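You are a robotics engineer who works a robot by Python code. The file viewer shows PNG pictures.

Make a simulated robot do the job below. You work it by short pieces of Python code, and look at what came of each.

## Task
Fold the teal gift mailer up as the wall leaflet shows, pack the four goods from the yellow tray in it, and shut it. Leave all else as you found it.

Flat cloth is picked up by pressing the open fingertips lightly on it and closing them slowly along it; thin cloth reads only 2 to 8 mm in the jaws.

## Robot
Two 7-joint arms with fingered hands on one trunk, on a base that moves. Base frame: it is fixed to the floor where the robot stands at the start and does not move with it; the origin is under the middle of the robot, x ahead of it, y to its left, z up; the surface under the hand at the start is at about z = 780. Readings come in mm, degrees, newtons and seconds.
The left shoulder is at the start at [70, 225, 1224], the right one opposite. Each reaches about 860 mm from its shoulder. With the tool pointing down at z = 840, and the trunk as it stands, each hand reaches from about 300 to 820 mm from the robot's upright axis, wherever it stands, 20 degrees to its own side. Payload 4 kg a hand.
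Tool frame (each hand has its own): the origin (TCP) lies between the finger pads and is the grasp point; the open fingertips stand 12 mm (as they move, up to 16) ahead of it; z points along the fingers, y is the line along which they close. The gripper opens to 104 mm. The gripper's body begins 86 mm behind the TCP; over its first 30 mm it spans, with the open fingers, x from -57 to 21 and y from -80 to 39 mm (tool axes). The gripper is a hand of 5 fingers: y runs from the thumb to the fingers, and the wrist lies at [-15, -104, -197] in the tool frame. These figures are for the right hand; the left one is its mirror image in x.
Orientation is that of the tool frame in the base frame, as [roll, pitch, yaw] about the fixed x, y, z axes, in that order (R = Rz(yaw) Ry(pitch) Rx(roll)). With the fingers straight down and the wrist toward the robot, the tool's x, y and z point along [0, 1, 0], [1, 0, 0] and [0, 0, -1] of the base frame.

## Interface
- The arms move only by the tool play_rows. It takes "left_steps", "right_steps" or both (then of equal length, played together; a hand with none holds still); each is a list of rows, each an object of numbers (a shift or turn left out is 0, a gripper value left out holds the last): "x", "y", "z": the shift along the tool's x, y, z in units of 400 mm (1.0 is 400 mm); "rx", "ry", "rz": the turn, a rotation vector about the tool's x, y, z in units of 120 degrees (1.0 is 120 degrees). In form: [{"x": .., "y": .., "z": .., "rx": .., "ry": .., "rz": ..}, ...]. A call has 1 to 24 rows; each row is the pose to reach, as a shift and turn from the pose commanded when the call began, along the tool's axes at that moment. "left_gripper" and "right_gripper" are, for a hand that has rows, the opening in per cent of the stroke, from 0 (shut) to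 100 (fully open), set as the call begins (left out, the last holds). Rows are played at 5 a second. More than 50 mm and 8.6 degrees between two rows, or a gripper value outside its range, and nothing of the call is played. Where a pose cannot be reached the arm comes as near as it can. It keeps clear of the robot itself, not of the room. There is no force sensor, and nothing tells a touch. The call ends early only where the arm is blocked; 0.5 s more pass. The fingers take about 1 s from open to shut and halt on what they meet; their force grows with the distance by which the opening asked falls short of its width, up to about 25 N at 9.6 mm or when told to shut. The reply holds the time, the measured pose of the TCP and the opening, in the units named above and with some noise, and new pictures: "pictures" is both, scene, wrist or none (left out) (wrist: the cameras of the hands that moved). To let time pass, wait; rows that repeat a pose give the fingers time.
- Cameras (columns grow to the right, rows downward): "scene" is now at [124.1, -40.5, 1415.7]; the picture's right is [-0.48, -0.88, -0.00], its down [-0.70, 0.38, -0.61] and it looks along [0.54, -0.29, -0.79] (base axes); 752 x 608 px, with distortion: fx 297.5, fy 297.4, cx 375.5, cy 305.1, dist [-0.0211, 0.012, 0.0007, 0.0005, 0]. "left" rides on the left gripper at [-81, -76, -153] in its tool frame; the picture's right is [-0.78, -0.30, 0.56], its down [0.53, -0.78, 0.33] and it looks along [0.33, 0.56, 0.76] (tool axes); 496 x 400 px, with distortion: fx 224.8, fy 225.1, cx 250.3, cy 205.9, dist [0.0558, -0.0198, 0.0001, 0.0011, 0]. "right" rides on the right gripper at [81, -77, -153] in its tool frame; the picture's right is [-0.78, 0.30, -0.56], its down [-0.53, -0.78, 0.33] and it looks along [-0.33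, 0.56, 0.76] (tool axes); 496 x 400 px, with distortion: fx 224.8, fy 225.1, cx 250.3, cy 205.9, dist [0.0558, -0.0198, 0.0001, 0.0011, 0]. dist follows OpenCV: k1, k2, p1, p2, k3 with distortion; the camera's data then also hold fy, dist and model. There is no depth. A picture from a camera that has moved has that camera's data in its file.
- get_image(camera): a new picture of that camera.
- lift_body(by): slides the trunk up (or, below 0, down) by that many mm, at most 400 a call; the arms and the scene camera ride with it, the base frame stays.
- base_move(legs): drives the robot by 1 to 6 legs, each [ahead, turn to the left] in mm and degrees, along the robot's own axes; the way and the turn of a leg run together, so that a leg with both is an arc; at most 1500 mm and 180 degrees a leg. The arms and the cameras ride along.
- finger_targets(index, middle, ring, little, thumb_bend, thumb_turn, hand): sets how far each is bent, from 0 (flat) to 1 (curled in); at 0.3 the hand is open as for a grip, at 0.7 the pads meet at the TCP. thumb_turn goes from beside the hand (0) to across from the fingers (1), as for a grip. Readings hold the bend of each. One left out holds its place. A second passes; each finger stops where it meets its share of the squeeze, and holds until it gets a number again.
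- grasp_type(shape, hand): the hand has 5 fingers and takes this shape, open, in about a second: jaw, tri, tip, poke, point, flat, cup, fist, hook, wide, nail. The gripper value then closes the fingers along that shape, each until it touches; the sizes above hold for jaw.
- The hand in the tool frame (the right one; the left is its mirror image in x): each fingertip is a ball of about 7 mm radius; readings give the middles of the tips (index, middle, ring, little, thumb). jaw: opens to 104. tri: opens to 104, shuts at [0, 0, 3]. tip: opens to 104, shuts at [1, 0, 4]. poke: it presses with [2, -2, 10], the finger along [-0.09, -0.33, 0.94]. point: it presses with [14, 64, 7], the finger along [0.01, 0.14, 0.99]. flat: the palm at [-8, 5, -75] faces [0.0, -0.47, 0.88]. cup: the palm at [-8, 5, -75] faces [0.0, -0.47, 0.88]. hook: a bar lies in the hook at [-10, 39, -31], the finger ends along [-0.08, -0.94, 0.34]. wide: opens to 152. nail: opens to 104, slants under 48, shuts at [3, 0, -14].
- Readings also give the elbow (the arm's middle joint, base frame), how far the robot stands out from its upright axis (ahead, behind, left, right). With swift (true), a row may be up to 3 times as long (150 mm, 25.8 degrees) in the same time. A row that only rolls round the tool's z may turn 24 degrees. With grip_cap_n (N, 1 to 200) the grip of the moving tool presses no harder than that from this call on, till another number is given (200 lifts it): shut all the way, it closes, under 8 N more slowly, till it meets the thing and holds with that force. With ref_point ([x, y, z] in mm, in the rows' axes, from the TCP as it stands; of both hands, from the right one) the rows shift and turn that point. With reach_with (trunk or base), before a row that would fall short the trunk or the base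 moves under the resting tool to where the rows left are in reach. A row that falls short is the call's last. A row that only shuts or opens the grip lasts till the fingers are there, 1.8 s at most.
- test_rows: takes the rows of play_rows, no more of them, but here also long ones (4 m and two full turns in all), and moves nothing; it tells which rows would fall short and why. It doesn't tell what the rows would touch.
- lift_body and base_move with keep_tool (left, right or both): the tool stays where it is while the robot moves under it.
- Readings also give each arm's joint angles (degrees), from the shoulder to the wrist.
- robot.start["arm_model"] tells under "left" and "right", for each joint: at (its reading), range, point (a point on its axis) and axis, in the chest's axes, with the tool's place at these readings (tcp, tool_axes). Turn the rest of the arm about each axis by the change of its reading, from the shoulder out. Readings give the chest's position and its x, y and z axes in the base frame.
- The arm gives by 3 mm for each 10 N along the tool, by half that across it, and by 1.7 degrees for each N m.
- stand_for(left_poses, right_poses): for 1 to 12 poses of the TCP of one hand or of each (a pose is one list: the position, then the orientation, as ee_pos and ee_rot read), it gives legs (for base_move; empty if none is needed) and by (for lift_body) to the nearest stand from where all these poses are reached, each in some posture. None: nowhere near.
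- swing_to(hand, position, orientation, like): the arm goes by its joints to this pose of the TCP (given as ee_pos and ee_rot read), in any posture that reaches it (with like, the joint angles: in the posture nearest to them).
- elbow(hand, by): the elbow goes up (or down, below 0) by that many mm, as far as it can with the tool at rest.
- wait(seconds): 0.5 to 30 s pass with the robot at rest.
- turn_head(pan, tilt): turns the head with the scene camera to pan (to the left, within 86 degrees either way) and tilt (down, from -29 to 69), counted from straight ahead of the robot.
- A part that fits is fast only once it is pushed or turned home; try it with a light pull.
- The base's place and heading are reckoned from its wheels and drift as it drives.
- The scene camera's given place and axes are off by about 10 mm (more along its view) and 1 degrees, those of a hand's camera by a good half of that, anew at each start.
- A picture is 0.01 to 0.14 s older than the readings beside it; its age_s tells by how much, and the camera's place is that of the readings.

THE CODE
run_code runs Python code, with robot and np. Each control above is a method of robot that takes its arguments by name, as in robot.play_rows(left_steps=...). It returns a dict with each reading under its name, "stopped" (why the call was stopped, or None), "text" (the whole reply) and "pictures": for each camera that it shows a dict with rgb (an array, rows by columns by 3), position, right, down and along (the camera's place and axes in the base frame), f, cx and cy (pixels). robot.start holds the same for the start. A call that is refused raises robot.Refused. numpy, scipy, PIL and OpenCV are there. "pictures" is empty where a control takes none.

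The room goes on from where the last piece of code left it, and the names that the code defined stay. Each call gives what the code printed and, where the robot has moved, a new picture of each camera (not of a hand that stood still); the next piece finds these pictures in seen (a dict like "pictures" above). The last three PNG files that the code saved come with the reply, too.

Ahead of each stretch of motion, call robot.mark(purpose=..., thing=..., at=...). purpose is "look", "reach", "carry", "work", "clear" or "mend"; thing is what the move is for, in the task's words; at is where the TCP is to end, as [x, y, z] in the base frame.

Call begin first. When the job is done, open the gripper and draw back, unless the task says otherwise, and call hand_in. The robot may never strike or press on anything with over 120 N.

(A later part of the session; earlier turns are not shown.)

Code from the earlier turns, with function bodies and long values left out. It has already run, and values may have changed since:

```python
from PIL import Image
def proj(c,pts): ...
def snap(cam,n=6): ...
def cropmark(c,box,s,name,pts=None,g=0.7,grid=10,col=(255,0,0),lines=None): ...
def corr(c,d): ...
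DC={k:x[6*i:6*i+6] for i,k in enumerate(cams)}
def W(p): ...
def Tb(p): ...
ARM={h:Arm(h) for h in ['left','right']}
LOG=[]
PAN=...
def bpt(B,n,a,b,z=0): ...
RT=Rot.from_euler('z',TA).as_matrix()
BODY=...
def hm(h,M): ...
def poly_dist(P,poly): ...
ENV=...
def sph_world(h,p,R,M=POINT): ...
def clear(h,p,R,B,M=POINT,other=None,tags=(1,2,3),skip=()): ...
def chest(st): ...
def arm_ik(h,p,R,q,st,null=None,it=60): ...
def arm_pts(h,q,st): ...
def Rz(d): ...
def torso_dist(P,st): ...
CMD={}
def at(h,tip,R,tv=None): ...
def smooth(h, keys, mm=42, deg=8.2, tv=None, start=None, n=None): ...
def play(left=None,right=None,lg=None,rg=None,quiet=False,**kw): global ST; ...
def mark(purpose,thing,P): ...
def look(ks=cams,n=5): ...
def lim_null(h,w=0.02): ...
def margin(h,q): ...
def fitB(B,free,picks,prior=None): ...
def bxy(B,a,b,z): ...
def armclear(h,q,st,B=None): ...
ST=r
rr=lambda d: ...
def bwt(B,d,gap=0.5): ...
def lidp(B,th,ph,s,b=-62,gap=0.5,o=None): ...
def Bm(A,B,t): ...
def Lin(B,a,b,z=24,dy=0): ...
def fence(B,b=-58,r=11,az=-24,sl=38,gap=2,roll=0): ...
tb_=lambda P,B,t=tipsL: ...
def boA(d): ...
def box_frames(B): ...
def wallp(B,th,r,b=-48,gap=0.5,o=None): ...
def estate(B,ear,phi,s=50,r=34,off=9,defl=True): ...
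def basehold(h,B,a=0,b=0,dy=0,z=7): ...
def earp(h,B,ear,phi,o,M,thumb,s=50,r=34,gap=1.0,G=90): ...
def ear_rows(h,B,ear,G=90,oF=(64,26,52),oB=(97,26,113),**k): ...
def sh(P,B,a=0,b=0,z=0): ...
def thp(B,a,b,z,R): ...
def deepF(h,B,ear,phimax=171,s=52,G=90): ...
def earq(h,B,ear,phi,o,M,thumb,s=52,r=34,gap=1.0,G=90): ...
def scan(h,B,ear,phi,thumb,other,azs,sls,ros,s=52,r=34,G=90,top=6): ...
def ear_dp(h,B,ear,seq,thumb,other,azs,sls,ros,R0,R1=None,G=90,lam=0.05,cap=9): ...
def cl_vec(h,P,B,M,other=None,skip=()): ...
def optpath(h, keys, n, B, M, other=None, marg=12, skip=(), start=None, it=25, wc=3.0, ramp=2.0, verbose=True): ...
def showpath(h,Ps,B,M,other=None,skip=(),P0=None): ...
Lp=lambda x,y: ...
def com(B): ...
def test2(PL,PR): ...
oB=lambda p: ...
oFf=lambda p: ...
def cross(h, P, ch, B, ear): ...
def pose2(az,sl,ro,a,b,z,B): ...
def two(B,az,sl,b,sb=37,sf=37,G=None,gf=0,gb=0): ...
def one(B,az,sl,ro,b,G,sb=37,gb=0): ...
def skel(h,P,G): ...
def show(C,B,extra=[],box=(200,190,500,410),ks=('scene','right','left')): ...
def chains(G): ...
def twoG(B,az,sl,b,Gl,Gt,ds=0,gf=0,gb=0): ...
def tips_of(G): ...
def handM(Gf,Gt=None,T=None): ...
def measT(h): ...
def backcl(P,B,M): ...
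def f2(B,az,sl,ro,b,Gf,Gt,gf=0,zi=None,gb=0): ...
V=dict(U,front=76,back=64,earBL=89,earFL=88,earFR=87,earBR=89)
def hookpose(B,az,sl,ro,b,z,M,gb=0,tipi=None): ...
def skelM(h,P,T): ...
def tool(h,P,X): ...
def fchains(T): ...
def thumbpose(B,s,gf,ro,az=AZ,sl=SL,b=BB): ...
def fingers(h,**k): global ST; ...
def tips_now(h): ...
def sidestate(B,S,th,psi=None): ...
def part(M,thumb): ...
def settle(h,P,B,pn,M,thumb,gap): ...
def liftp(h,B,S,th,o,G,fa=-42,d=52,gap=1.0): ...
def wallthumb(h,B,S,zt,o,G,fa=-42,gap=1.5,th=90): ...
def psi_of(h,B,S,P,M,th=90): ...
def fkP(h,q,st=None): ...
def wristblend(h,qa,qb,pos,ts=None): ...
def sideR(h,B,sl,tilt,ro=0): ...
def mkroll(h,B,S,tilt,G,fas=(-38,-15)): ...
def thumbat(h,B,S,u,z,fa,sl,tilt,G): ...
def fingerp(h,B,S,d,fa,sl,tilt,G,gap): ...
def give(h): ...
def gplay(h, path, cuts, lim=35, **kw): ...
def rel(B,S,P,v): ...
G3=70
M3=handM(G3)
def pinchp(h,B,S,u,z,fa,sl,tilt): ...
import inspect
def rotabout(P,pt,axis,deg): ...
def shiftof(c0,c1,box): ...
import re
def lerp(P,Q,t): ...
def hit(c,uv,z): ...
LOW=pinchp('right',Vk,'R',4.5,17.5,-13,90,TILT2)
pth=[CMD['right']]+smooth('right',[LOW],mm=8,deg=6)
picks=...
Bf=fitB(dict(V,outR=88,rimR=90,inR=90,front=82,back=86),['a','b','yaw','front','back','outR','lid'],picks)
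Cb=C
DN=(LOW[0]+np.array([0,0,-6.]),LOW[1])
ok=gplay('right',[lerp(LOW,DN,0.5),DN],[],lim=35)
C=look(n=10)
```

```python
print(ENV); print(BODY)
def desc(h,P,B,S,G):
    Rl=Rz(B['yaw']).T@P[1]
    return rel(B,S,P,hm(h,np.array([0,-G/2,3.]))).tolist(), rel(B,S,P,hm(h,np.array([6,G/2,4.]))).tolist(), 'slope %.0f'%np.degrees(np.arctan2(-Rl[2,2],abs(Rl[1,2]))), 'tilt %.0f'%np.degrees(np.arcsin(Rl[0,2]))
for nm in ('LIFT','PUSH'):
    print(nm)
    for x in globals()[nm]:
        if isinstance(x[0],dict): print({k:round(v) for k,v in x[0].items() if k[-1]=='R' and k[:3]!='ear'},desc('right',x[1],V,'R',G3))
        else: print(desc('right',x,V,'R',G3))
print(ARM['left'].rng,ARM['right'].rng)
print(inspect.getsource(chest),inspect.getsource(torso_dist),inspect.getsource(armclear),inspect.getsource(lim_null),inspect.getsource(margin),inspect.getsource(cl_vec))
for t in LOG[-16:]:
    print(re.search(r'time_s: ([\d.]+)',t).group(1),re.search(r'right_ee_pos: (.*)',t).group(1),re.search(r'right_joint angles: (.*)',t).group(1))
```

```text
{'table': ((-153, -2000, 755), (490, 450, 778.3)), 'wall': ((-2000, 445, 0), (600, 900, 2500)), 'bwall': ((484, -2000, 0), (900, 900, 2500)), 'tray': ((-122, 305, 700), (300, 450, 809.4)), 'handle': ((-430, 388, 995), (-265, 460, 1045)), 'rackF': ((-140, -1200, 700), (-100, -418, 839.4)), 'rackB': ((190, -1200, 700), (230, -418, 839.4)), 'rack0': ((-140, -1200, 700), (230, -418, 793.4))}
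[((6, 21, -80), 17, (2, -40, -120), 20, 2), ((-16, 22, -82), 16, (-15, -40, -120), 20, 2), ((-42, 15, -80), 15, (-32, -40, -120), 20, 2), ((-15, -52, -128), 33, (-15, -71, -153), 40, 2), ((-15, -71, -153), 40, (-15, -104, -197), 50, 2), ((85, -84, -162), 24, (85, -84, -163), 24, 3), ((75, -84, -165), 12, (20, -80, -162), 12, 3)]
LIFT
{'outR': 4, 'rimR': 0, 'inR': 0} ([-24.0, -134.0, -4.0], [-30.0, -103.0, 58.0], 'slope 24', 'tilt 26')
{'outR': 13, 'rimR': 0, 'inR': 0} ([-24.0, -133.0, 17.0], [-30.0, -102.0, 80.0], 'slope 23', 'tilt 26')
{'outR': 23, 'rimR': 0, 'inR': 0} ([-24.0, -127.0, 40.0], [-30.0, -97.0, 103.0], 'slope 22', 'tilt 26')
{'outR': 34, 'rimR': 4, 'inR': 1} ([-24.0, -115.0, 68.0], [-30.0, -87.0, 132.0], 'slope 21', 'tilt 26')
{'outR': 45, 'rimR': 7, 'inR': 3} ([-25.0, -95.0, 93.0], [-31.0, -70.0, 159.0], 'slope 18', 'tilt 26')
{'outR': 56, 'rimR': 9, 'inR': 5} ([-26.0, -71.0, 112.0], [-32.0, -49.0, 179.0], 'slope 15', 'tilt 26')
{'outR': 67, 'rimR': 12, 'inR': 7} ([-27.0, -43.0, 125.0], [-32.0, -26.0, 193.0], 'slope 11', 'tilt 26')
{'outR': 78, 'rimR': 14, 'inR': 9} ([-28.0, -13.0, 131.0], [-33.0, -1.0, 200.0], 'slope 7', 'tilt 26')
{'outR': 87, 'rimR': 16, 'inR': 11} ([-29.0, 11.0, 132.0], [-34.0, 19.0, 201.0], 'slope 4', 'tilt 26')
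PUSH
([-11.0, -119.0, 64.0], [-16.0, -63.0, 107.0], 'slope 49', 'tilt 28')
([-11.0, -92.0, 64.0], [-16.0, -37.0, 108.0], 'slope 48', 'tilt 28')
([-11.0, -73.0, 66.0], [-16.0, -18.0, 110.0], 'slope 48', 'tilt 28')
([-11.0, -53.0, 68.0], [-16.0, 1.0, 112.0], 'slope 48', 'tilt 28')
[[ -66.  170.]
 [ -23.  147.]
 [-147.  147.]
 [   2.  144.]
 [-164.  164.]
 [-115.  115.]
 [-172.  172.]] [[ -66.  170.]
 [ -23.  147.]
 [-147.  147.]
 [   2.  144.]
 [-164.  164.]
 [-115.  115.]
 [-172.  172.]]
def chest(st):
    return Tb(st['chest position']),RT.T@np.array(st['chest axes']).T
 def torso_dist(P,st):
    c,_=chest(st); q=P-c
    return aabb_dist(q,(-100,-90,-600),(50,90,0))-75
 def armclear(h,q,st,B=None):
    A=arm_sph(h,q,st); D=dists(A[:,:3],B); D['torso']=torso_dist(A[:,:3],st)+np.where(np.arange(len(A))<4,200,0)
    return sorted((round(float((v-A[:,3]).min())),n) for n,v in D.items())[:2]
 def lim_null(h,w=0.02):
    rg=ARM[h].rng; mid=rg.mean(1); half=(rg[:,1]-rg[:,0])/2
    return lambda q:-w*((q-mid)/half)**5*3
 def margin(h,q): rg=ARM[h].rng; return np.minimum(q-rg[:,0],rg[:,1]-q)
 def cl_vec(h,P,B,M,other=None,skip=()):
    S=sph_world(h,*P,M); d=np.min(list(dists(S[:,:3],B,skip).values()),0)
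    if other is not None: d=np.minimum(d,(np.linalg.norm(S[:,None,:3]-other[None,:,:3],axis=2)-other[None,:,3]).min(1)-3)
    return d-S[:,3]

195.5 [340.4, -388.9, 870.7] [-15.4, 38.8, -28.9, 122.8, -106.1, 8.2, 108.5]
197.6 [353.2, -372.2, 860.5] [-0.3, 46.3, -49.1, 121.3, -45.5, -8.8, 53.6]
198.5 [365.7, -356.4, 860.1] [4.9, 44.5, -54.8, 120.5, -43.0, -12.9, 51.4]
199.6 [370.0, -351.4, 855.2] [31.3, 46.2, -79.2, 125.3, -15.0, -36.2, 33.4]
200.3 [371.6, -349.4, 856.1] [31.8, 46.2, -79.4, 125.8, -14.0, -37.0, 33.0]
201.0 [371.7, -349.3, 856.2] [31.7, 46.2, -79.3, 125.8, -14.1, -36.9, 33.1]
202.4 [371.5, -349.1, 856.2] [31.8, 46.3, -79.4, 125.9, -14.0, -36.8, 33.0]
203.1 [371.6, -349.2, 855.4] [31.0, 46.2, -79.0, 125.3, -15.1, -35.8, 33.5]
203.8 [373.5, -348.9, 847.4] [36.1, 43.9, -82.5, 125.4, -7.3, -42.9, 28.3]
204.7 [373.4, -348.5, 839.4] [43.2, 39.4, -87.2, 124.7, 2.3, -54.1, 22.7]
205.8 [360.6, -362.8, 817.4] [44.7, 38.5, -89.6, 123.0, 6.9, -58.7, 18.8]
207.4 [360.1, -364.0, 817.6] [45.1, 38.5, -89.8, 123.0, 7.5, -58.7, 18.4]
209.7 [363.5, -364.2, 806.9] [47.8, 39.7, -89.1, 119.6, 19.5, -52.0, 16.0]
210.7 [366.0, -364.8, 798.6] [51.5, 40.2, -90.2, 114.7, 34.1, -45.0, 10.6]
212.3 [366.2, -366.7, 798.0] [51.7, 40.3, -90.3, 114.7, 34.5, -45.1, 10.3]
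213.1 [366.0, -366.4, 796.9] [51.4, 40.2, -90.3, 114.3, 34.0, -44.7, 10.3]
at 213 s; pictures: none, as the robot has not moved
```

```python
print(fchains(tips_of(70))[0].round(),fchains(tips_of(70))[4].round())
qR=np.array(ST['right_joint angles']); print(fkP('left',qR)[0].round(),fkP('right',qR)[0].round())
def idxat(h,B,S,u,z,fa,sl,tilt,G):
    sg=1 if S=='L' else -1
    return at(h,bxy(B,fa,sg*(113-u),z),sideR(h,B,sl,tilt),np.array([6,G/2,4.]))
def leftkeys(B,tilt=28,tend=12,s0=24,fa=-22):
    h,S='left','L'; K=[]; Bs=[]
    for th,d,sl in [(1,66,s0),(12,64,s0+2),(24,60,s0+6),(36,52,s0+12),(48,42,44),(60,36,48),(72,32,48)]:
        Bx=sidestate(B,S,th); K.append(fingerp(h,Bx,S,d,fa,sl,tilt,G3,0.5)); Bs.append(Bx)
    K.append(thumbat(h,B,S,-34,58,fa+8,50,tilt,G3))
    for u,z,sl,t in [(-15,58,49,0),(-12.5,58,56,.1),(-12.5,58,62,.25),(-12.5,57,69,.4),(-12.5,55,75,.55),(-12.5,52,82,.7)]:
        K.append(thumbat(h,B,S,u,z,fa+8,sl,tilt+(tend-tilt)*t,G3))
    K.append(pinchp(h,B,S,4.5,17.5,fa+8,90,tend))
    return K,Bs
Bt=dict(a=-88,b=-165,yaw=25,front=85,back=84,earFL=89,earBL=89,earFR=89,earBR=89,lid=0,outR=90,rimR=90,inR=90)
K,Bs=leftkeys(Bt)
for i,P in enumerate(K):
    Bx=Bs[min(i,len(Bs)-1)]
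    S_w=sph_world('left',*P,M3); Rr,tt=box_frames(Bx)['inL']; dd=poly_dist((S_w[:,:3]-tt)@Rr,PAN['inL'][3])-S_w[:,3]; j=dd.argmin()
    print(P[0].round(),desc('left',P,Bt,'L',G3),'contact',M3[j,:3].round() if i<len(Bs) else '',((S_w[j,:3]-tt)@Rr).round() if i<len(Bs) else '',clear('left',*P,None,M3,tags=(0,1,2,3))[0])
```

```text
[[ 12.  30. -78.  10.]
 [  9.  44. -34.  10.]
 [  7.  40.  -9.   8.]
 [  6.  34.   4.   7.]] [[   0.  -17. -101.   17.]
 [   0.  -40.  -55.   11.]
 [   0.  -43.  -21.    9.]
 [   0.  -35.    3.    8.]]
[-134.  -74.  797.] [-135. -151.  797.]
[-224.   83.  725.] ([-17.0, 181.0, -86.0], [-22.0, 149.0, -24.0], 'slope 24', 'tilt 28') contact [-11.  48. -13.] [-15. 278.  -6.] (41.0, 'table', 0)
[-224.   84.  757.] ([-17.0, 183.0, -54.0], [-22.0, 149.0, 8.0], 'slope 26', 'tilt 28') contact [-11.  46.  -6.] [-12. 274. -10.] (43.4, 'table', 0)
[-221.   77.  789.] ([-17.0, 178.0, -21.0], [-22.0, 140.0, 38.0], 'slope 30', 'tilt 28') contact [-11.  46.  -6.] [-12. 272. -10.] (57.8, 'table', 0)
[-214.   61.  823.] ([-17.0, 164.0, 14.0], [-22.0, 120.0, 69.0], 'slope 36', 'tilt 28') contact [-11.  48. -13.] [-15. 272. -11.] (61.9, 'table', 0)
[-204.   39.  847.] ([-17.0, 143.0, 42.0], [-22.0, 92.0, 90.0], 'slope 44', 'tilt 28') contact [-10.  50. -20.] [-19. 270. -11.] (65.2, 'table', 0)
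[-191.   12.  865.] ([-17.0, 115.0, 61.0], [-22.0, 61.0, 105.0], 'slope 48', 'tilt 28') contact [-11.  46.  -6.] [-12. 252. -11.] (70.0, 'table', 0)
[-179.  -14.  872.] ([-17.0, 86.0, 68.0], [-22.0, 32.0, 113.0], 'slope 48', 'tilt 28') contact [ 6. 34.  4.] [-22. 227. -10.] (69.6, 'table', 0)
[-153.  -61.  861.] ([-14.0, 34.0, 58.0], [-19.0, -22.0, 100.0], 'slope 50', 'tilt 28') contact   (51.5, 'table', 0)
[-146.  -78.  861.] ([-14.0, 15.0, 58.0], [-19.0, -40.0, 101.0], 'slope 49', 'tilt 28') contact   (50.7, 'table', 0)
[-143.  -83.  858.] ([-14.0, 12.0, 58.0], [-19.0, -48.0, 94.0], 'slope 56', 'tilt 26') contact   (50.7, 'table', 0)
[-142.  -85.  855.] ([-14.0, 12.0, 58.0], [-19.0, -51.0, 88.0], 'slope 62', 'tilt 24') contact   (50.7, 'table', 0)
[-141.  -86.  850.] ([-14.0, 12.0, 57.0], [-19.0, -54.0, 79.0], 'slope 69', 'tilt 22') contact   (49.8, 'table', 0)
[-141.  -88.  845.] ([-14.0, 12.0, 55.0], [-19.0, -56.0, 70.0], 'slope 75', 'tilt 19') contact   (47.8, 'table', 0)
[-140.  -89.  838.] ([-14.0, 12.0, 52.0], [-19.0, -57.0, 59.0], 'slope 82', 'tilt 17') contact   (44.8, 'table', 0)
[-147.  -73.  799.] ([-14.0, 30.0, 18.0], [-20.0, -40.0, 15.0], 'slope 90', 'tilt 12') contact   (7.8, 'table', 0)
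at 213 s; pictures: none, as the robot has not moved
```

```python
def leftkeys(B,tilt=28,tend=12,s0=24,fa=-22,tilt0=None):
    h,S='left','L'; K=[]; Bs=[]; tilt0=tilt if tilt0 is None else tilt0
    for th,d,sl,w in [(0,54,s0,0),(12,54,s0+2,0),(24,53,s0+6,.1),(36,51,s0+11,.3),(48,47,42,.6),(60,41,46,.9),(72,34,48,1)]:
        Bx=sidestate(B,S,th); K.append(fingerp(h,Bx,S,d,fa,sl,tilt0+(tilt-tilt0)*w,G3,0.5)); Bs.append(Bx)
    K.append(thumbat(h,B,S,-34,58,fa+8,50,tilt,G3))
    for u,z,sl,t in [(-15,58,52,0),(-12.5,58,57,.1),(-12.5,58,63,.25),(-12.5,57,69,.4),(-12.5,55,75,.55),(-12.5,52,82,.7)]:
        K.append(thumbat(h,B,S,u,z,fa+8,sl,tilt+(tend-tilt)*t,G3))
    K.append(pinchp(h,B,S,4.5,17.5,fa+8,90,tend))
    return K,Bs
def stof(dz=0,da=0,db=0):
    st=dict(ST); st['chest position']=list(W(Tb(ST['chest position'])+np.array([da,db,dz]))); return st
def runpath(h,path,q,st,B=None,w=0.03):
    Q=[];wm=99;cl=(999,'');dq=0
    for p,R in path:
        q2,e=arm_ik(h,p,R,q,st,null=lim_null(h,w),it=16); wm=min(wm,margin(h,q2).min()-3*e); dq=max(dq,np.abs(q2-q).max()); q=q2; Q.append(q)
        cl=min(cl,armclear(h,q,st,B)[0])
    return np.array(Q),wm,cl,dq
import time
t0=time.time()
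for dz in (0,-80):
  st=stof(dz)
  for yaw in (21,30,40):
    for b in (-110,-160):
      for tilt in (28,15):
        Bt.update(yaw=yaw,b=b,a=-80)
        K,Bs=leftkeys(Bt,tilt=tilt,tend=10)
        fw=smooth('left',K[1:],start=K[0],mm=25,deg=6)
        q,e=arm_ik('left',*K[-1],qR.copy(),st,null=lim_null('left',0.03),it=60)
        Qb,wm,cl,dq=runpath('left',(fw[::-1]+[K[0]])[1:],q,st)
        print(dz,yaw,b,tilt,'start',Qb[-1].round(),'mid',Qb[len(Qb)//2].round(),'end',q.round(),'m %.0f'%wm,cl,'dq %.0f'%dq,'minj6 %.0f'%np.abs(Qb[:,5]).min())
print(time.time()-t0)
```

```text
0 21 -110 28 start [-13.  31. -20.  56.  -9.  79.  17.] mid [-27.  53. -17. 122. -13.  13.  26.] end [ 45.  50. -83. 117.  40. -42.   3.] m 19 (-49, 'handle') dq 11 minj6 2
0 21 -110 15 start [  4.  42. -58.  50.  13.  85.  15.] mid [  3.  72. -51. 117.  25.  22.   8.] end [ 45.  50. -83. 117.  40. -42.   3.] m 22 (-56, 'handle') dq 10 minj6 1
0 21 -160 28 start [-16.  26. -17.  62. -14.  74.  16.] mid [-20.  48. -26. 124. -23.   5.  31.] end [ 45.  41. -82. 115.  35. -48.   8.] m 20 (-15, 'handle') dq 10 minj6 0
0 21 -160 15 start [ -0.  39. -50.  57.   7.  77.  15.] mid [ -1.  63. -46. 120.  13.  12.  15.] end [ 45.  41. -82. 115.  35. -48.   8.] m 23 (-51, 'handle') dq 10 minj6 2
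0 30 -110 28 start [-25.  11.   9.  66. -33.  79.  24.] mid [-38.  34.  -8. 128. -66.  11.  65.] end [ 40.  48. -80. 121.  27. -50.  19.] m 15 (-37, 'handle') dq 15 minj6 0
0 30 -110 15 start [-19.  29. -16.  62. -14.  77.  22.] mid [-31.  54. -16. 125. -20.  11.  40.] end [ 40.  48. -80. 121.  27. -50.  19.] m 17 (-48, 'handle') dq 11 minj6 1
0 30 -160 28 start [   6.   43.  -87.   69. -128.  -82.  153.] mid [-24.  46. -33. 129. -78. -12.  78.] end [ 40.  39. -80. 118.  24. -56.  21.] m 15 (-14, 'wall') dq 28 minj6 12
0 30 -160 15 start [-21.  24. -15.  67. -19.  72.  22.] mid [-22.  51. -28. 127. -28.   2.  44.] end [ 40.  39. -80. 118.  24. -56.  21.] m 17 (-14, 'handle') dq 11 minj6 2
0 40 -110 28 start [  -2.   43.  -84.   71. -123.  -88.  145.] mid [ -9.  60. -63. 132. -82. -45.  86.] end [ 35.  44. -78. 124.  16. -60.  32.] m 12 (-22, 'wall') dq 14 minj6 42
0 40 -110 15 start [   3.   46.  -87.   70. -129.  -85.  158.] mid [-34.  52. -25. 131. -95. -12. 108.] end [ 35.  44. -78. 124.  16. -60.  32.] m 13 (-32, 'handle') dq 24 minj6 12
0 40 -160 28 start [  -1.   38.  -86.   73. -122.  -86.  139.] mid [ -2.  51. -71. 131. -75. -49.  75.] end [ 36.  35. -79. 120.  13. -66.  33.] m 13 (-8, 'handle') dq 12 minj6 48
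0 40 -160 15 start [   4.   42.  -89.   73. -127.  -81.  152.] mid [-16.  53. -49. 132. -73. -25.  84.] end [ 36.  35. -79. 120.  13. -66.  33.] m 12 (-9, 'wall') dq 18 minj6 24
-80 21 -110 28 start [-27.  30.  -2.  82. -19.  68.  30.] mid [-32.  61.  -7. 135. -24.   4.  46.] end [ 55.  53. -81. 126.  48. -50.   5.] m 9 (-66, 'handle') dq 13 minj6 2
-80 21 -110 15 start [ -6.  55. -48.  76.  14.  72.  16.] mid [ -6.  81. -35. 129.  30.  16.  12.] end [ 55.  53. -81. 126.  48. -50.   5.] m 13 (-76, 'handle') dq 10 minj6 2
-80 21 -160 28 start [-27.  24.  -3.  86. -25.  63.  30.] mid [-15.  60. -28. 137. -30.  -7.  48.] end [ 54.  44. -81. 124.  44. -56.  11.] m 7 (-21, 'handle') dq 13 minj6 2
-80 21 -160 15 start [-11.  49. -38.  82.   5.  64.  18.] mid [ -0.  71. -38. 132.  12.   4.  25.] end [ 54.  44. -81. 124.  44. -56.  11.] m 11 (-59, 'handle') dq 12 minj6 2
-80 30 -110 28 start [  -2.   59.  -75.   89. -131.  -76.  153.] mid [-17.  74. -38. 142. -73. -28.  91.] end [ 50.  51. -78. 130.  36. -58.  20.] m 2 (-55, 'wall') dq 17 minj6 27
-80 30 -110 15 start [-32.  26.   2.  86. -26.  68.  37.] mid [-36.  64.  -6. 138. -29.   2.  60.] end [ 50.  51. -78. 130.  36. -58.  20.] m 6 (-62, 'handle') dq 15 minj6 2
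-80 30 -160 28 start [   1.   55.  -80.   93. -129.  -73.  146.] mid [  0.  64. -57. 143. -57. -33.  70.] end [ 50.  40. -79. 128.  33. -65.  25.] m -10 (-41, 'wall') dq 18 minj6 32
-80 30 -160 15 start [-32.  20.   0.  90. -32.  64.  37.] mid [-15.  64. -32. 141. -33. -11.  61.] end [ 50.  40. -79. 128.  33. -65.  25.] m 3 (-30, 'handle') dq 16 minj6 1
-80 40 -110 28 start [  -4.   55.  -83.   95. -122.  -82.  136.] mid [  4.  68. -72. 143. -68. -52.  76.] end [ 46.  46. -78. 134.  26. -69.  34.] m -141 (-44, 'wall') dq 12 minj6 52
-80 40 -110 15 start [  -2.   59.  -81.   93. -130.  -76.  152.] mid [ -9.  76. -51. 143. -68. -34.  94.] end [ 46.  46. -78. 134.  26. -69.  34.] m -99 (-54, 'wall') dq 16 minj6 33
-80 40 -160 28 start [  -1.   49.  -86.   96. -120.  -80.  129.] mid [ 12.  56. -81. 143. -62. -59.  63.] end [ 47.  35. -80. 130.  24. -76.  37.] m -100 (-27, 'handle') dq 12 minj6 57
-80 40 -160 15 start [   1.   54.  -85.   96. -127.  -73.  144.] mid [  5.  64. -66. 143. -54. -39.  74.] end [ 47.  35. -80. 130.  24. -76.  37.] m -123 (-38, 'wall') dq 17 minj6 38
3.73443603515625
at 213 s; pictures: none, as the robot has not moved
```

```python
AX0=Tb(np.r_[ST['robot x, y, heading'][:2],0])[:2]; print(AX0, chest(ST))
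def stof(dz=0,hd=0,fw=0):
    st=dict(ST); c,Rc=chest(ST); Rr=Rz(hd); ax=np.r_[AX0,0]
    c2=ax+Rr@(c-ax)+np.array([0,0,dz])+Rr@Rc[:,0]*fw; st['chest position']=list(W(c2)); st['chest axes']=(RT@Rr@Rc).T.tolist(); return st
res=[]
for dz in (0,-40):
 for hd in (-10,-18,-26):
  st=stof(dz,hd)
  for yaw in (16,22,28):
    for b in (-150,-200,-240):
      for tilt in (28,):
        Bt.update(yaw=yaw,b=b,a=-82)
        K,Bs=leftkeys(Bt,tilt=tilt,tend=10)
        fw=smooth('left',K[1:],start=K[0],mm=25,deg=6)
        q,e=arm_ik('left',*K[-1],qR.copy(),st,null=lim_null('left',0.03),it=60)
        Qb,wm,cl,dq=runpath('left',(fw[::-1]+[K[0]])[1:],q,st)
        tc=min(clear('left',*P,None,M3,tags=(0,1,2,3))[0][0] for P in K[:4])
        if min(wm-5,cl[0]-15)>0: print(dz,hd,yaw,b,tilt,'start',Qb[-1].round(),'mid',Qb[len(Qb)//2].round(),'end',q.round(),'m %.0f'%wm,cl,'dq %.0f'%dq,'minj6 %.0f'%np.abs(Qb[:,5]).min(),tc)
```

```text
[-549.14 -106.53] (array([-548.57, -107.91, 1224.6 ]), array([[ 1.  ,  0.01, -0.  ],
       [-0.01,  1.  ,  0.  ],
       [ 0.  , -0.  ,  1.  ]]))
at 213 s; pictures: none, as the robot has not moved
```

```python
for dz in (0,50):
 for hd in (-12,-24):
  st=stof(dz,hd)
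  for yaw in (14,24):
    for b in (-160,-230):
      for tilt in (28,38):
        Bt.update(yaw=yaw,b=b,a=-82)
        K,Bs=leftkeys(Bt,tilt=tilt,tend=15)
        fw=smooth('left',K[1:],start=K[0],mm=25,deg=6)
        q,e=arm_ik('left',*K[-1],qR.copy(),st,null=lim_null('left',0.03),it=60)
        Qb,wm,cl,dq=runpath('left',(fw[::-1]+[K[0]])[1:],q,st)
        tc=min(clear('left',*P,None,M3,tags=(0,1,2,3))[0][0] for P in K[:4])
        E=np.array([arm_pts('left',x,st)[1] for x in Qb])
        print(dz,hd,yaw,b,tilt,'start',Qb[-1].round(),'mid',Qb[len(Qb)//2].round(),'m %.0f'%wm,cl,'dq %.0f'%dq,'minj6 %.0f'%np.abs(Qb[:,5]).min(),tc,E[E[:,1].argmax()].round())
```

```text
0 -12 14 -160 28 start [-19.  23.   1.  56. -23.  84.  24.] mid [-40.  44.  -0. 123. -36.  20.  45.] m 16 (-34, 'handle') dq 13 minj6 2 -16.5 [-350.  364. 1048.]
0 -12 14 -160 38 start [-21.  13.  15.  58. -33.  85.  22.] mid [-40.  23.   4. 125. -67.  24.  57.] m 15 (-28, 'handle') dq 24 minj6 11 -10.5 [-346.  358. 1041.]
0 -12 14 -230 28 start [-20.  18.  -3.  63. -25.  76.  21.] mid [-29.  44. -17. 125. -41.   6.  47.] m 19 (-1, 'handle') dq 11 minj6 0 -16.5 [-479.  337. 1002.]
0 -12 14 -230 38 start [   6.   42.  -84.   64. -126.  -86.  153.] mid [-26.  41. -26. 125. -96.  -8.  89.] m 18 (-46, 'handle') dq 19 minj6 8 -10.5 [-406.  386. 1066.]
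0 -12 24 -160 28 start [  -1.   47.  -82.   66. -127.  -90.  156.] mid [-21.  70. -47. 129. -96. -38. 110.] m 12 (-45, 'handle') dq 17 minj6 28 25.3 [-387.  409. 1125.]
0 -12 24 -160 38 start [  -4.   44.  -80.   66. -122.  -93.  147.] mid [-10.  64. -61. 129. -88. -48.  90.] m 11 (-44, 'handle') dq 13 minj6 43 31.4 [-386.  400. 1102.]
0 -12 24 -230 28 start [   2.   43.  -84.   71. -125.  -84.  149.] mid [-11.  58. -54. 130. -80. -34.  87.] m 14 (-44, 'handle') dq 13 minj6 33 25.3 [-399.  384. 1065.]
0 -12 24 -230 38 start [  -1.   39.  -82.   70. -121.  -88.  140.] mid [ -1.  52. -68. 128. -78. -49.  74.] m 15 (-41, 'handle') dq 12 minj6 47 31.4 [-386.  371. 1046.]
0 -24 14 -160 28 start [  -4.   50.  -83.   55. -124. -101.  166.] mid [ -15.   87.  -62.  124. -105.  -57.  129.] m 6 (-8, 'handle') dq 19 minj6 30 -16.5 [-258.  367. 1184.]
0 -24 14 -160 38 start [  -7.   48.  -78.   57. -120. -101.  158.] mid [-12.  80. -65. 126. -98. -60. 110.] m 9 (-9, 'handle') dq 16 minj6 37 -10.5 [-263.  366. 1167.]
0 -24 14 -230 28 start [  -2.   48.  -81.   64. -126.  -92.  159.] mid [-21.  75. -47. 128. -97. -43. 115.] m 12 (-7, 'handle') dq 17 minj6 30 -16.5 [-277.  366. 1141.]
0 -24 14 -230 38 start [  -5.   45.  -78.   64. -121.  -94.  150.] mid [-11.  68. -59. 129. -89. -51.  95.] m 12 (-7, 'handle') dq 13 minj6 42 -10.5 [-280.  359. 1116.]
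0 -24 24 -160 28 start [ -11.   48.  -79.   64. -120. -100.  153.] mid [-13.  80. -71. 130. -95. -65. 111.] m 6 (-10, 'handle') dq 14 minj6 47 25.3 [-271.  367. 1151.]
0 -24 24 -160 38 start [ -14.   44.  -74.   64. -117. -102.  146.] mid [-11.  72. -72. 131. -90. -70.  95.] m 6 (-12, 'handle') dq 12 minj6 53 31.4 [-286.  363. 1120.]
0 -24 24 -230 28 start [  -8.   44.  -80.   70. -120.  -94.  146.] mid [-10.  68. -67. 132. -86. -57.  96.] m 10 (-8, 'handle') dq 12 minj6 51 25.3 [-285.  355. 1102.]
0 -24 24 -230 38 start [ -11.   40.  -76.   69. -117.  -97.  138.] mid [ -5.  60. -72. 131. -83. -65.  80.] m 10 (-9, 'handle') dq 11 minj6 61 31.4 [-297.  344. 1071.]
50 -12 14 -160 28 start [ -5.  23. -11.  28. -19.  96.  15.] mid [-36.  41.  -6. 113. -27.  24.  32.] m 19 (-11, 'handle') dq 14 minj6 0 -16.5 [-339.  348. 1081.]
50 -12 14 -160 38 start [ -9.  16.   6.  32. -27.  95.  12.] mid [-37.  22.  -0. 115. -52.  26.  39.] m 20 (-8, 'handle') dq 15 minj6 6 -10.5 [-343.  343. 1073.]
50 -12 14 -230 28 start [ -9.  18. -10.  41. -21.  86.  14.] mid [-28.  37. -17. 116. -36.  14.  35.] m 27 (29, 'handle') dq 12 minj6 1 -16.5 [-494.  310. 1030.]
50 -12 14 -230 38 start [-12.  10.   4.  42. -29.  87.   9.] mid [-32.  17. -10. 116. -65.  18.  45.] m 26 (15, 'torso') dq 18 minj6 9 -10.5 [-345.  293. 1023.]
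50 -12 24 -160 28 start [   2.   36.  -86.   45. -124.  -97.  163.] mid [ -22.   62.  -45.  119. -108.  -36.  118.] m 9 (-19, 'handle') dq 26 minj6 17 25.3 [-401.  395. 1135.]
50 -12 24 -160 38 start [  -1.   33.  -82.   45. -121.  -99.  156.] mid [-14.  58. -57. 119. -97. -45.  98.] m 16 (-17, 'handle') dq 15 minj6 36 31.4 [-401.  385. 1115.]
50 -12 24 -230 28 start [   4.   33.  -88.   51. -123.  -91.  156.] mid [-16.  51. -49. 120. -96. -30.  99.] m 16 (-16, 'handle') dq 17 minj6 24 25.3 [-410.  367. 1087.]
50 -12 24 -230 38 start [   1.   29.  -84.   49. -120.  -94.  148.] mid [ -6.  47. -64. 118. -88. -45.  83.] m 21 (-16, 'handle') dq 14 minj6 41 31.4 [-399.  354. 1071.]
50 -24 14 -160 28 start [  -0.   35.  -89.   26. -117. -109.  171.] mid [ -22.   78.  -54.  115. -112.  -54.  132.] m -65 (6, 'handle') dq 20 minj6 24 -16.5 [-276.  367. 1194.]
50 -24 14 -160 38 start [  -4.   33.  -79.   29. -119. -107.  169.] mid [ -18.   72.  -58.  117. -104.  -57.  114.] m 3 (7, 'handle') dq 16 minj6 32 -10.5 [-284.  363. 1172.]
50 -24 14 -230 28 start [   1.   36.  -84.   42. -123.  -99.  166.] mid [ -23.   66.  -45.  118. -108.  -39.  122.] m 6 (11, 'handle') dq 25 minj6 20 -16.5 [-301.  358. 1146.]
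50 -24 14 -230 38 start [  -2.   33.  -80.   42. -120. -100.  159.] mid [-15.  61. -55. 118. -97. -47. 102.] m 13 (16, 'handle') dq 15 minj6 35 -10.5 [-300.  349. 1128.]
50 -24 24 -160 28 start [  -8.   36.  -80.   42. -119. -105.  162.] mid [-16.  73. -66. 120. -99. -63. 115.] m 10 (9, 'handle') dq 14 minj6 43 25.3 [-286.  361. 1166.]
50 -24 24 -160 38 start [ -11.   32.  -74.   42. -116. -106.  156.] mid [-14.  65. -68. 120. -94. -67.  99.] m 9 (11, 'handle') dq 12 minj6 48 31.4 [-299.  354. 1138.]
50 -24 24 -230 28 start [  -6.   34.  -81.   50. -119.  -98.  154.] mid [-13.  62. -64. 122. -92. -55. 101.] m 17 (15, 'handle') dq 13 minj6 45 25.3 [-303.  345. 1118.]
50 -24 24 -230 38 start [  -8.   29.  -76.   49. -117. -101.  147.] mid [ -8.  55. -69. 121. -88. -63.  87.] m 14 (14, 'handle') dq 11 minj6 55 31.4 [-313.  332. 1092.]
at 213 s; pictures: none, as the robot has not moved
```

```python
def starts(h,P,st,j3s=(-60,-40,-20,0,20,40)):
    out=[]
    for seed in ([-20,15,0,65,-30,80,24],[-20,15,0,65,150,-80,-156],[0,40,-85,70,-125,-85,150],[0,40,-85,70,55,85,-30]):
        q,e=arm_ik(h,*P,np.array(seed,float),st,it=80)
        if e>1: continue
        for j3 in j3s:
            x=q.copy()
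            for _ in range(8): x,e=arm_ik(h,*P,x,st,null=lambda y:np.eye(7)[2]*np.clip(j3-y[2],-8,8)*np.pi/180,it=25)
            if e<1 and margin(h,x).min()>3 and all(np.abs(x-o).max()>8 for o in out): out.append(x)
    return out
st=stof(0,0)
for yaw,b,tilt in ((24,-160,28),(24,-160,15),(24,-210,28),(24,-210,15),(32,-160,28),(32,-210,15)):
    Bt.update(yaw=yaw,b=b,a=-82)
    K,Bs=leftkeys(Bt,tilt=tilt,tend=12)
    fw=smooth('left',K[1:],start=K[0],mm=25,deg=6)
    print(yaw,b,tilt)
    for q in starts('left',K[0],st):
        Q,wm,cl,dq=runpath('left',fw,q,st)
        E=np.array([arm_pts('left',x,st)[1] for x in Q])
        if wm>0: print('   ',q.round(),Q[len(Q)//2].round(),Q[-1].round(),'m %.0f'%wm,cl,'dq %.0f'%dq,'minj6 %.0f'%np.abs(Q[:,5]).min(),E[E[:,1].argmax()].round())
```

```text
123. -10.  -6.  12.] [ 29.  37. -65. 117.  29. -57.   1.] m 18 (9, 'handle') dq 10 minj6 2 [-574.  351. 1013.]
    [-21.  15.  -0.  65. -31.  76.  23.] [ -9.  45. -41. 123. -48.  -9.  52.] [ 46.  41. -86. 117.  27. -50.  17.] m 18 (-17, 'handle') dq 12 minj6 3 [-378.  347. 1010.]
    [-19.   3.  20.  65. -53.  85.  33.] [ -25.   18.  -14.  123. -110.   25.   98.] [  -3.    6.  -23.  117. -159.   77.  137.] m 3 (-15, 'torso') dq 12 minj6 24 [-621.  243.  956.]
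    [-13.  -8.  40.  65. -72.  96.  39.] [ -28.    6.   -6.  123. -109.   37.   89.] [  -3.    6.  -22.  117. -160.   77.  136.] m 3 (-25, 'torso') dq 12 minj6 37 [-636.  160.  939.]
    [ -21.   15.   -0.   65.  149.  -76. -157.] [-28.   7.  -6. 123.  71. -37. -91.] [ -1.   9. -25. 117.  22. -76. -40.] m 18 (-1, 'torso') dq 13 minj6 36 [-586.  180.  919.]
    [ -19.    3.   20.   65.  127.  -85. -147.] [-28.   4.  -5. 123.  71. -40. -92.] [ -2.   9. -25. 117.  22. -76. -40.] m 18 (-5, 'torso') dq 13 minj6 38 [-466.  157.  897.]
    [ -13.   -8.   40.   65.  108.  -96. -141.] [-28.   2.  -3. 123.  71. -42. -93.] [ -2.   8. -24. 117.  21. -76. -41.] m 15 (-33, 'torso') dq 12 minj6 39 [-467.  156.  896.]
24 -160 15
    [  0.  42. -60.  61.  18.  76.   6.] [  0.  53. -46. 121.  37.  -1. -14.] [ 18.  32. -52. 117.  28. -63. -10.] m 21 (-39, 'handle') dq 10 minj6 1 [-476.  417. 1088.]
    [ -8.  36. -40.  61.   1.  75.  15.] [  1.  53. -47. 121.   9.  -1.  14.] [ 34.  39. -72. 117.  28. -55.   7.] m 21 (-28, 'handle') dq 10 minj6 1 [-512.  403. 1064.]
    [-14.  28. -20.  61. -18.  76.  26.] [  2.  54. -48. 121. -23.  -1.  46.] [ 53.  41. -94. 117.  26. -48.  24.] m 21 (-34, 'handle') dq 11 minj6 1 [-503.  386. 1035.]
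    [-16.  18.  -0.  61. -39.  82.  36.] [  4.  55. -51. 121. -67.  -2.  91.] [  65.   39. -108.  117.   23.  -44.   36.] m 21 (-45, 'handle') dq 19 minj6 2 [-446.  377. 1023.]
    [-14.   6.  20.  61. -60.  91.  44.] [ -20.   22.  -11.  121. -101.   37.  105.] [  -2.    9.  -25.  117. -158.   76.  140.] m 6 (12, 'torso') dq 12 minj6 37 [-593.  251.  946.]
    [ -8.  -3.  40.  61. -79. 102.  48.] [ -22.   11.   -3.  121. -104.   48.  101.] [  -2.    8.  -24.  117. -159.   76.  139.] m 5 (-3, 'torso') dq 10 minj6 47 [-601.  187.  927.]
    [ -16.   18.    0.   61.  141.  -82. -144.] [-21.  14.  -5. 121.  76. -46. -78.] [  1.  14. -29. 117.  23. -74. -35.] m 21 (23, 'torso') dq 11 minj6 45 [-557.  206.  917.]
    [ -14.    6.   20.   61.  120.  -91. -136.] [-22.   9.  -2. 121.  75. -51. -80.] [  1.  13. -28. 117.  23. -74. -36.] m 21 (13, 'torso') dq 10 minj6 49 [-454.  179.  901.]
    [  -8.   -3.   40.   61.  101. -102. -132.] [-22.   6.  -0. 121.  74. -54. -81.] [  0.  12. -28. 117.  23. -74. -36.] m 16 (-5, 'torso') dq 10 minj6 51 [-456.  176.  900.]
24 -210 28
    [ -4.  37. -60.  68.  27.  70. -14.] [-20.  19. -26. 122.  47. -18. -61.] [  3.   6. -33. 114.  16. -75. -33.] m 18 (-10, 'torso') dq 14 minj6 4 [-515.  380. 1028.]
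    [-13.  31. -40.  68.   9.  67.  -3.] [-15.  28. -35. 122.  15. -12. -23.] [ 11.  17. -45. 114.  20. -70. -18.] m 18 (38, 'wall') dq 11 minj6 2 [-565.  349. 1007.]
    [-19.  21. -20.  68. -13.  67.  10.] [-10.  34. -42. 122. -16. -12.  13.] [ 28.  28. -65. 114.  24. -62.   2.] m 18 (53, 'torso') dq 11 minj6 2 [-566.  323.  982.]
    [-22.   9.  -0.  68. -36.  73.  22.] [  0.  41. -54. 122. -47. -18.  51.] [ 44.  32. -83. 114.  25. -56.  17.] m 18 (22, 'handle') dq 13 minj6 4 [-522.  335.  980.]
    [ -22.    9.    0.   68.  144.  -73. -158.] [-26.   4. -15. 122.  60. -32. -85.] [  1.   4. -31. 114.  15. -75. -36.] m 18 (-40, 'torso') dq 12 minj6 32 [-632.  154.  935.]
    [ -19.   -4.   20.   68.  122.  -83. -148.] [-26.   2. -13. 122.  61. -34. -87.] [  1.   4. -31. 114.  15. -75. -36.] m 17 (-42, 'torso') dq 12 minj6 33 [-635.  133.  935.]
    [ -13.  -14.   40.   68.  103.  -95. -143.] [-27.   1. -12. 122.  61. -35. -88.] [  1.   3. -31. 114.  15. -75. -36.] m 9 (-65, 'torso') dq 12 minj6 34 [-454.  126.  895.]
    [  -4.   37.  -60.   68. -153.  -70.  166.] [ 17.  47. -74. 122. -59. -29.  71.] [ 50.  32. -90. 114.  25. -54.  24.] m 12 (-55, 'handle') dq 14 minj6 29 [-436.  399. 1058.]
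24 -210 15
    [ -0.  39. -60.  65.  17.  70.   3.] [ -1.  42. -45. 121.  32. -10. -16.] [ 17.  22. -52. 114.  22. -67. -11.] m 20 (-18, 'handle') dq 11 minj6 0 [-484.  395. 1046.]
    [ -9.  33. -40.  65.  -1.  69.  13.] [  4.  45. -51. 121.   4.  -8.  15.] [ 33.  30. -71. 114.  25. -60.   7.] m 20 (-13, 'handle') dq 10 minj6 0 [-513.  378. 1026.]
    [-15.  24. -20.  65. -22.  71.  25.] [ 10.  48. -58. 121. -26.  -9.  48.] [ 51.  32. -91. 114.  25. -53.  25.] m 20 (-27, 'handle') dq 11 minj6 0 [-477.  368. 1010.]
    [-17.  12.   0.  65. -44.  78.  36.] [ 23.  51. -74. 121. -55. -16.  82.] [  61.   31. -103.  114.   23.  -50.   35.] m 20 (-46, 'handle') dq 23 minj6 1 [-409.  376. 1030.]
    [ -15.   24.  -20.   65.  158.  -71. -155.] [-18.  16. -17. 121.  67. -36. -69.] [  4.   9. -36. 114.  17. -74. -30.] m 18 (12, 'torso') dq 12 minj6 36 [-584.  230.  934.]
    [ -17.   12.    0.   65.  136.  -78. -144.] [-19.  11. -13. 121.  67. -41. -73.] [  4.   8. -35. 114.  17. -74. -31.] m 20 (7, 'torso') dq 10 minj6 41 [-609.  193.  932.]
    [ -15.    0.   20.   65.  115.  -88. -137.] [-20.   7. -10. 121.  66. -46. -75.] [  3.   7. -34. 114.  17. -74. -32.] m 20 (0, 'torso') dq 10 minj6 44 [-599.  161.  921.]
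    [  -9.  -10.   40.   65.   97. -100. -133.] [-21.   4.  -9. 121.  66. -48. -77.] [  3.   7. -34. 114.  16. -74. -32.] m 14 (-40, 'torso') dq 10 minj6 46 [-442.  145.  897.]
32 -160 28
    [-20.  33. -40.  71.  18.  70. -12.] [-29.  20. -22. 126.  35. -12. -51.] [ -4.   8. -28. 120.  12. -74. -30.] m 14 (-10, 'torso') dq 12 minj6 3 [-596.  357. 1032.]
    [-26.  23. -20.  71.  -3.  68.   1.] [-25.  27. -28. 126.  -3. -10.  -9.] [  7.  23. -43. 120.  16. -69. -10.] m 14 (34, 'torso') dq 11 minj6 2 [-642.  306. 1010.]
    [-28.  10.   0.  71. -27.  72.  15.] [-20.  33. -35. 126. -39. -13.  31.] [ 24.  34. -64. 120.  18. -63.  11.] m 14 (27, 'torso') dq 12 minj6 3 [-418.  304.  959.]
    [ -28.   10.   -0.   71.  153.  -72. -165.] [-34.   2. -10. 126.  63. -28. -89.] [ -6.   3. -25. 120.  11. -75. -35.] m 14 (-50, 'torso') dq 13 minj6 28 [-628.  143.  932.]
    [ -26.   -3.   20.   71.  131.  -81. -153.] [-34.   0.  -9. 126.  63. -29. -91.] [ -6.   3. -25. 120.  11. -75. -35.] m 13 (-51, 'torso') dq 13 minj6 29 [-494.  128.  895.]
    [ -20.  -14.   40.   71.  112.  -92. -146.] [-34.  -1.  -9. 126.  64. -30. -92.] [ -6.   3. -25. 120.  11. -75. -35.] m 8 (-71, 'torso') dq 13 minj6 30 [-494.  127.  895.]
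    [ -10.   39.  -60.   71. -145.  -74.  159.] [  7.  50. -68. 126. -65. -36.  72.] [ 38.  38. -80. 120.  18. -59.  24.] m 14 (-33, 'handle') dq 14 minj6 36 [-468.  407. 1067.]
32 -210 15
    [ -7.  37. -60.  71.  25.  67. -10.] [-21.  19. -25. 125.  44. -23. -49.] [  0.   5. -37. 115.   7. -74. -23.] m 15 (-14, 'torso') dq 15 minj6 0 [-525.  379. 1029.]
    [-16.  31. -40.  71.   6.  65.   2.] [-14.  30. -36. 125.  15. -16. -12.] [  9.  15. -47. 115.  10. -72.  -9.] m 15 (33, 'torso') dq 11 minj6 0 [-574.  350. 1012.]
    [-23.  21. -20.  71. -16.  66.  15.] [ -7.  37. -45. 125. -15. -16.  24.] [ 26.  25. -66. 115.  15. -67.  12.] m 15 (53, 'handle') dq 11 minj6 0 [-566.  332.  991.]
    [-25.   8.   0.  71. -40.  72.  28.] [  6.  45. -62. 125. -43. -22.  60.] [ 41.  29. -83. 115.  17. -63.  28.] m 15 (-9, 'handle') dq 17 minj6 0 [-498.  355.  997.]
    [ -25.    8.    0.   71.  140.  -72. -152.] [-27.   5. -15. 125.  55. -35. -70.] [ -2.   3. -34. 115.   6. -74. -26.] m 15 (-41, 'torso') dq 12 minj6 35 [-655.  167.  952.]
    [ -23.   -6.   20.   71.  119.  -84. -142.] [-27.   2. -14. 125.  56. -37. -73.] [ -2.   2. -34. 115.   6. -74. -26.] m 15 (-44, 'torso') dq 11 minj6 37 [-644.  140.  941.]
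    [ -16.  -17.   40.   71.  100.  -96. -138.] [-28.   1. -13. 125.  57. -39. -74.] [ -2.   2. -34. 115.   6. -74. -27.] m 8 (-74, 'torso') dq 11 minj6 38 [-646.  124.  941.]
at 213 s; pictures: none, as the robot has not moved
```

```python
mark('work','tabs of the right inner wall',DN)
fingers('right',index=0.85,middle=0.85,ring=0.85,thumb_bend=0.85)
print('give',give('right'))
DN2=(LOW[0]+np.array([0,0,-14.]),LOW[1])
mark('work','tabs of the right inner wall',DN2)
ok=gplay('right',[lerp(DN,DN2,0.5),DN2],[],lim=55)
print(ST['right_fingertips']); print([l for l in ST['text'].split('\n') if not l.startswith(('left_','right_','chest','robot x','stands','trunk','head'))])
C=look(n=10)
cropmark(C['right'],(220,160,290,220),10,'b.png',grid=10,g=0.55)
cropmark(C['left'],(280,230,400,390),6.5,'c.png',grid=10,g=0.4)
```

```text
stopped: None t 214.0 chest z 1224.5
  right tcp [-135.4 -150.6  795.1] off [0.8 2.  2.4] 0.5 deg w 4.9 idx [-139.5 -145.   792.6] thumb [-139.2 -165.1  790.9] elbow [-274. -533. 1059.] 
     q [51.5, 40.1, -90.4, 114.2, 34.3, -44.6, 10.0] bend [0.72, 0.72, 0.72, 0.66, 0.7, 1.0]
[[6.0, 4.1, 1.3], [-13.2, 3.8, 0.1], [-27.3, 4.2, -2.9], [-42.8, 15.7, -12.3], [0.0, -14.9, 4.3]]
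give 16.539402113246915
stopped: None t 214.7 chest z 1224.7
  right tcp [-135.5 -150.3  794.2] off [0.8 2.3 9.5] 0.5 deg w 4.9 idx [-140.1 -145.5  793. ] thumb [-139.2 -164.7  789.9] elbow [-275. -533. 1056.] 
     q [51.1, 39.9, -90.4, 113.8, 33.7, -44.2, 10.0] bend [0.72, 0.72, 0.72, 0.66, 0.7, 1.0]
   force est 37 N after row 2
[[6.0, 3.1, -0.1], [-12.9, 3.2, 0.1], [-27.0, 3.0, -4.1], [-42.8, 15.7, -12.3], [0.0, -14.9, 4.3]]
['time_s: 214.7', "right joints allow a turn about the tool's z of: [140.0, -220.0]"]
at 215 s; pictures: scene, b.png, c.png
```

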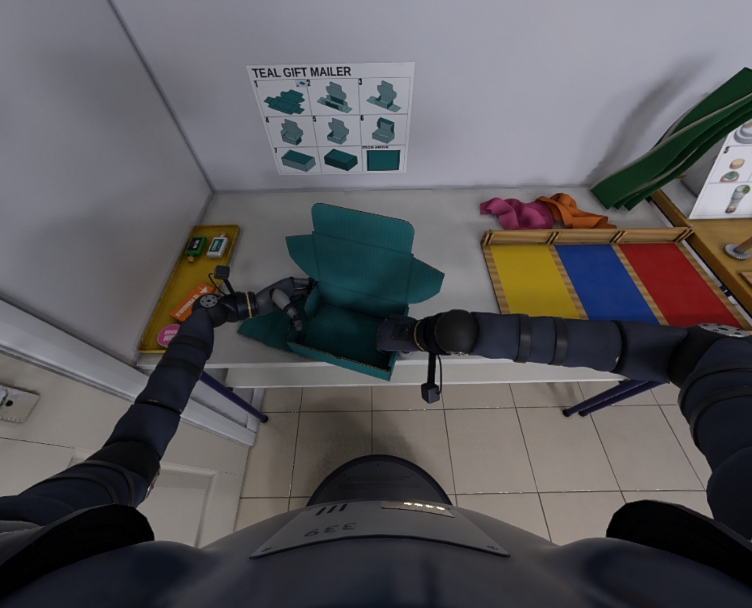

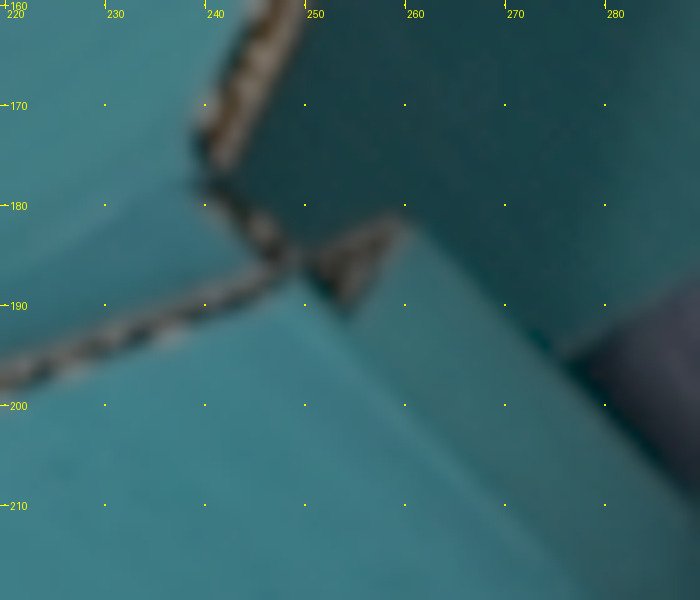

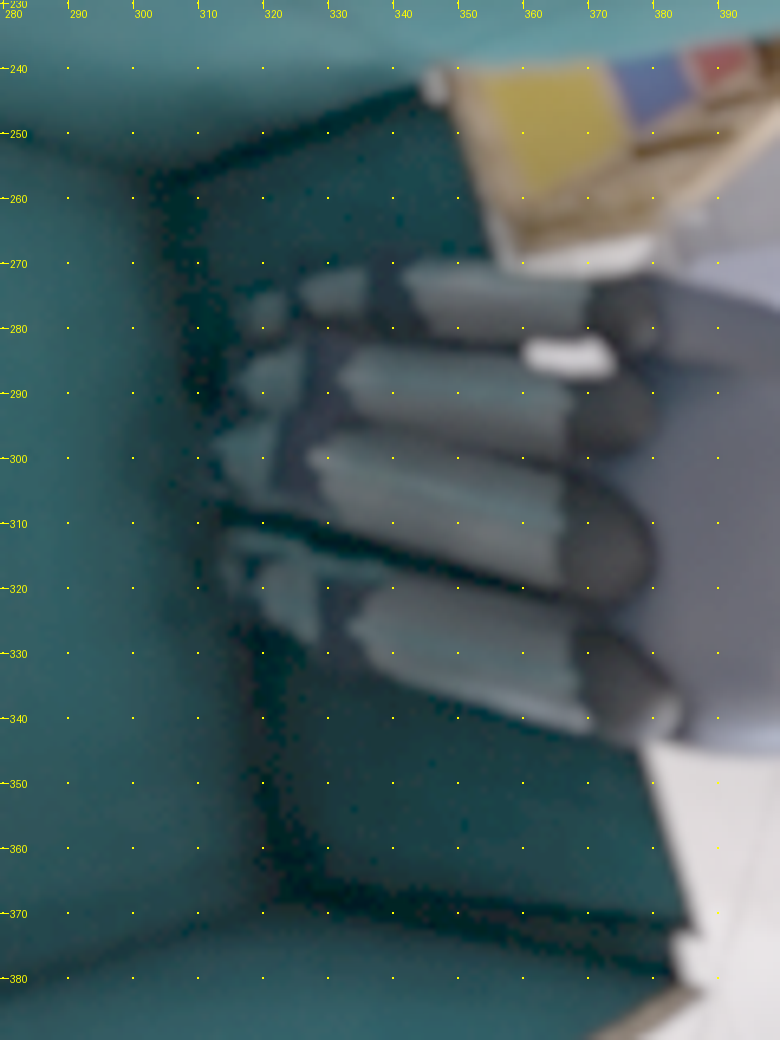

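```python
cl=corr(snap('left',40),DC['left'])
def stretch(c,box,s,name,lo=None,hi=None,ch=None):
    x0,y0,x1,y1=box; a=np.asarray(c['rgb'],float)[y0:y1,x0:x1]
    out=[]
    for k in range(3):
        l,h=np.percentile(a[...,k],[1,80]) if lo is None else (lo,hi); out.append(np.clip((a[...,k]-l)/(h-l+1e-6),0,1))
    im=Image.fromarray((np.stack(out,-1)*255).astype(np.uint8)).resize((int((x1-x0)*s),int((y1-y0)*s)),Image.BICUBIC); im.save(name); return im
stretch(cl,(290,240,345,385),7,'a.png')
stretch(Cb['left'],(290,240,345,385),7,'b.png')
a=np.asarray(cl['rgb'],float)
for v in (325,335,345,355,362): print(v,a[v-2:v+3,308:328,0].mean(0).round(1))
```

```text
325 [ 1.   1.   1.2  1.   1.   1.   1.   0.8  0.8  0.8  0.4  0.8  2.   5.   6.4  6.8  7.4  9.4 11.8 12.6]
335 [2.  2.  2.  2.  2.  1.4 1.  1.  1.  1.  1.  1.  0.  0.  0.  0.4 0.8 1.  1.  1. ]
345 [2.  2.  2.  2.  2.  2.  1.8 1.2 1.  1.  1.  1.  1.  0.6 0.4 1.  1.  1.  1.  1. ]
355 [3.  3.  3.  2.2 2.  2.  2.  2.  1.2 1.  1.  1.  0.4 0.  0.  0.2 0.6 0.8 0.8 1. ]
362 [2.6 2.4 2.2 2.  2.  2.  2.  1.4 1.  1.  1.  1.  1.  0.6 0.2 0.  0.  0.  0.  0. ]
at 215 s; pictures: a.png, b.png
```

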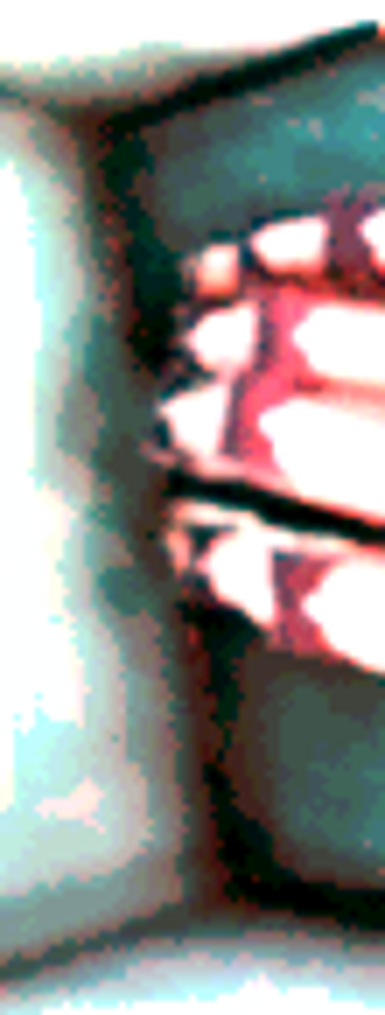

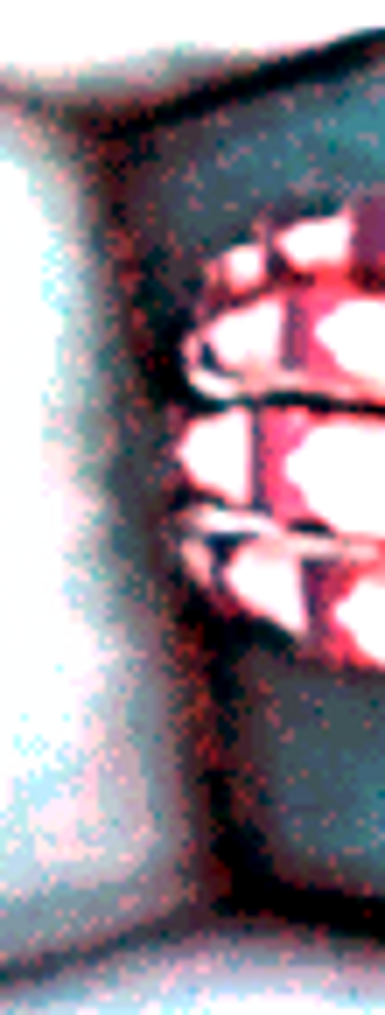

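```python
REL=(LOW[0]+np.array([0,0,1.]),LOW[1])
mark('work','tabs of the right inner wall',REL)
play(right=[lerp(DN2,REL,0.7),REL,REL,REL],rg=28)
print(ST['right_fingertips']); print([l for l in ST['text'].split('\n') if not l.startswith(('left_','right_','chest','robot x','stands','trunk','head'))])
C=look(n=12)
cropmark(C['right'],(220,160,290,220),10,'b.png',grid=10,g=0.55)
cropmark(C['left'],(280,230,400,390),6.5,'c.png',grid=10,g=0.4)
cropmark(C['scene'],(235,270,425,390),5.4,'a.png',grid=10,g=0.6)
```

```text
stopped: None t 215.9 chest z 1223.8
  right tcp [-136.  -153.9  799.7] off [ 0.2 -1.3 -0. ] 0.2 deg w 26.7 idx [-135.1 -133.2  795.5] thumb [-142.9 -176.8  797.1] elbow [-277. -537. 1057.] 
     q [51.5, 40.4, -89.9, 115.0, 34.3, -45.3, 10.4] bend [0.61, 0.61, 0.62, 0.58, 0.59, 1.0]
[[6.4, 19.9, 3.0], [-12.4, 18.9, 3.3], [-28.0, 17.9, -1.2], [-43.3, 25.1, -12.7], [-0.2, -23.9, 2.7]]
['time_s: 215.9', "right joints allow a turn about the tool's z of: [130.0, -220.0]"]
at 216 s; pictures: scene, right, b.png, c.png, a.png
```

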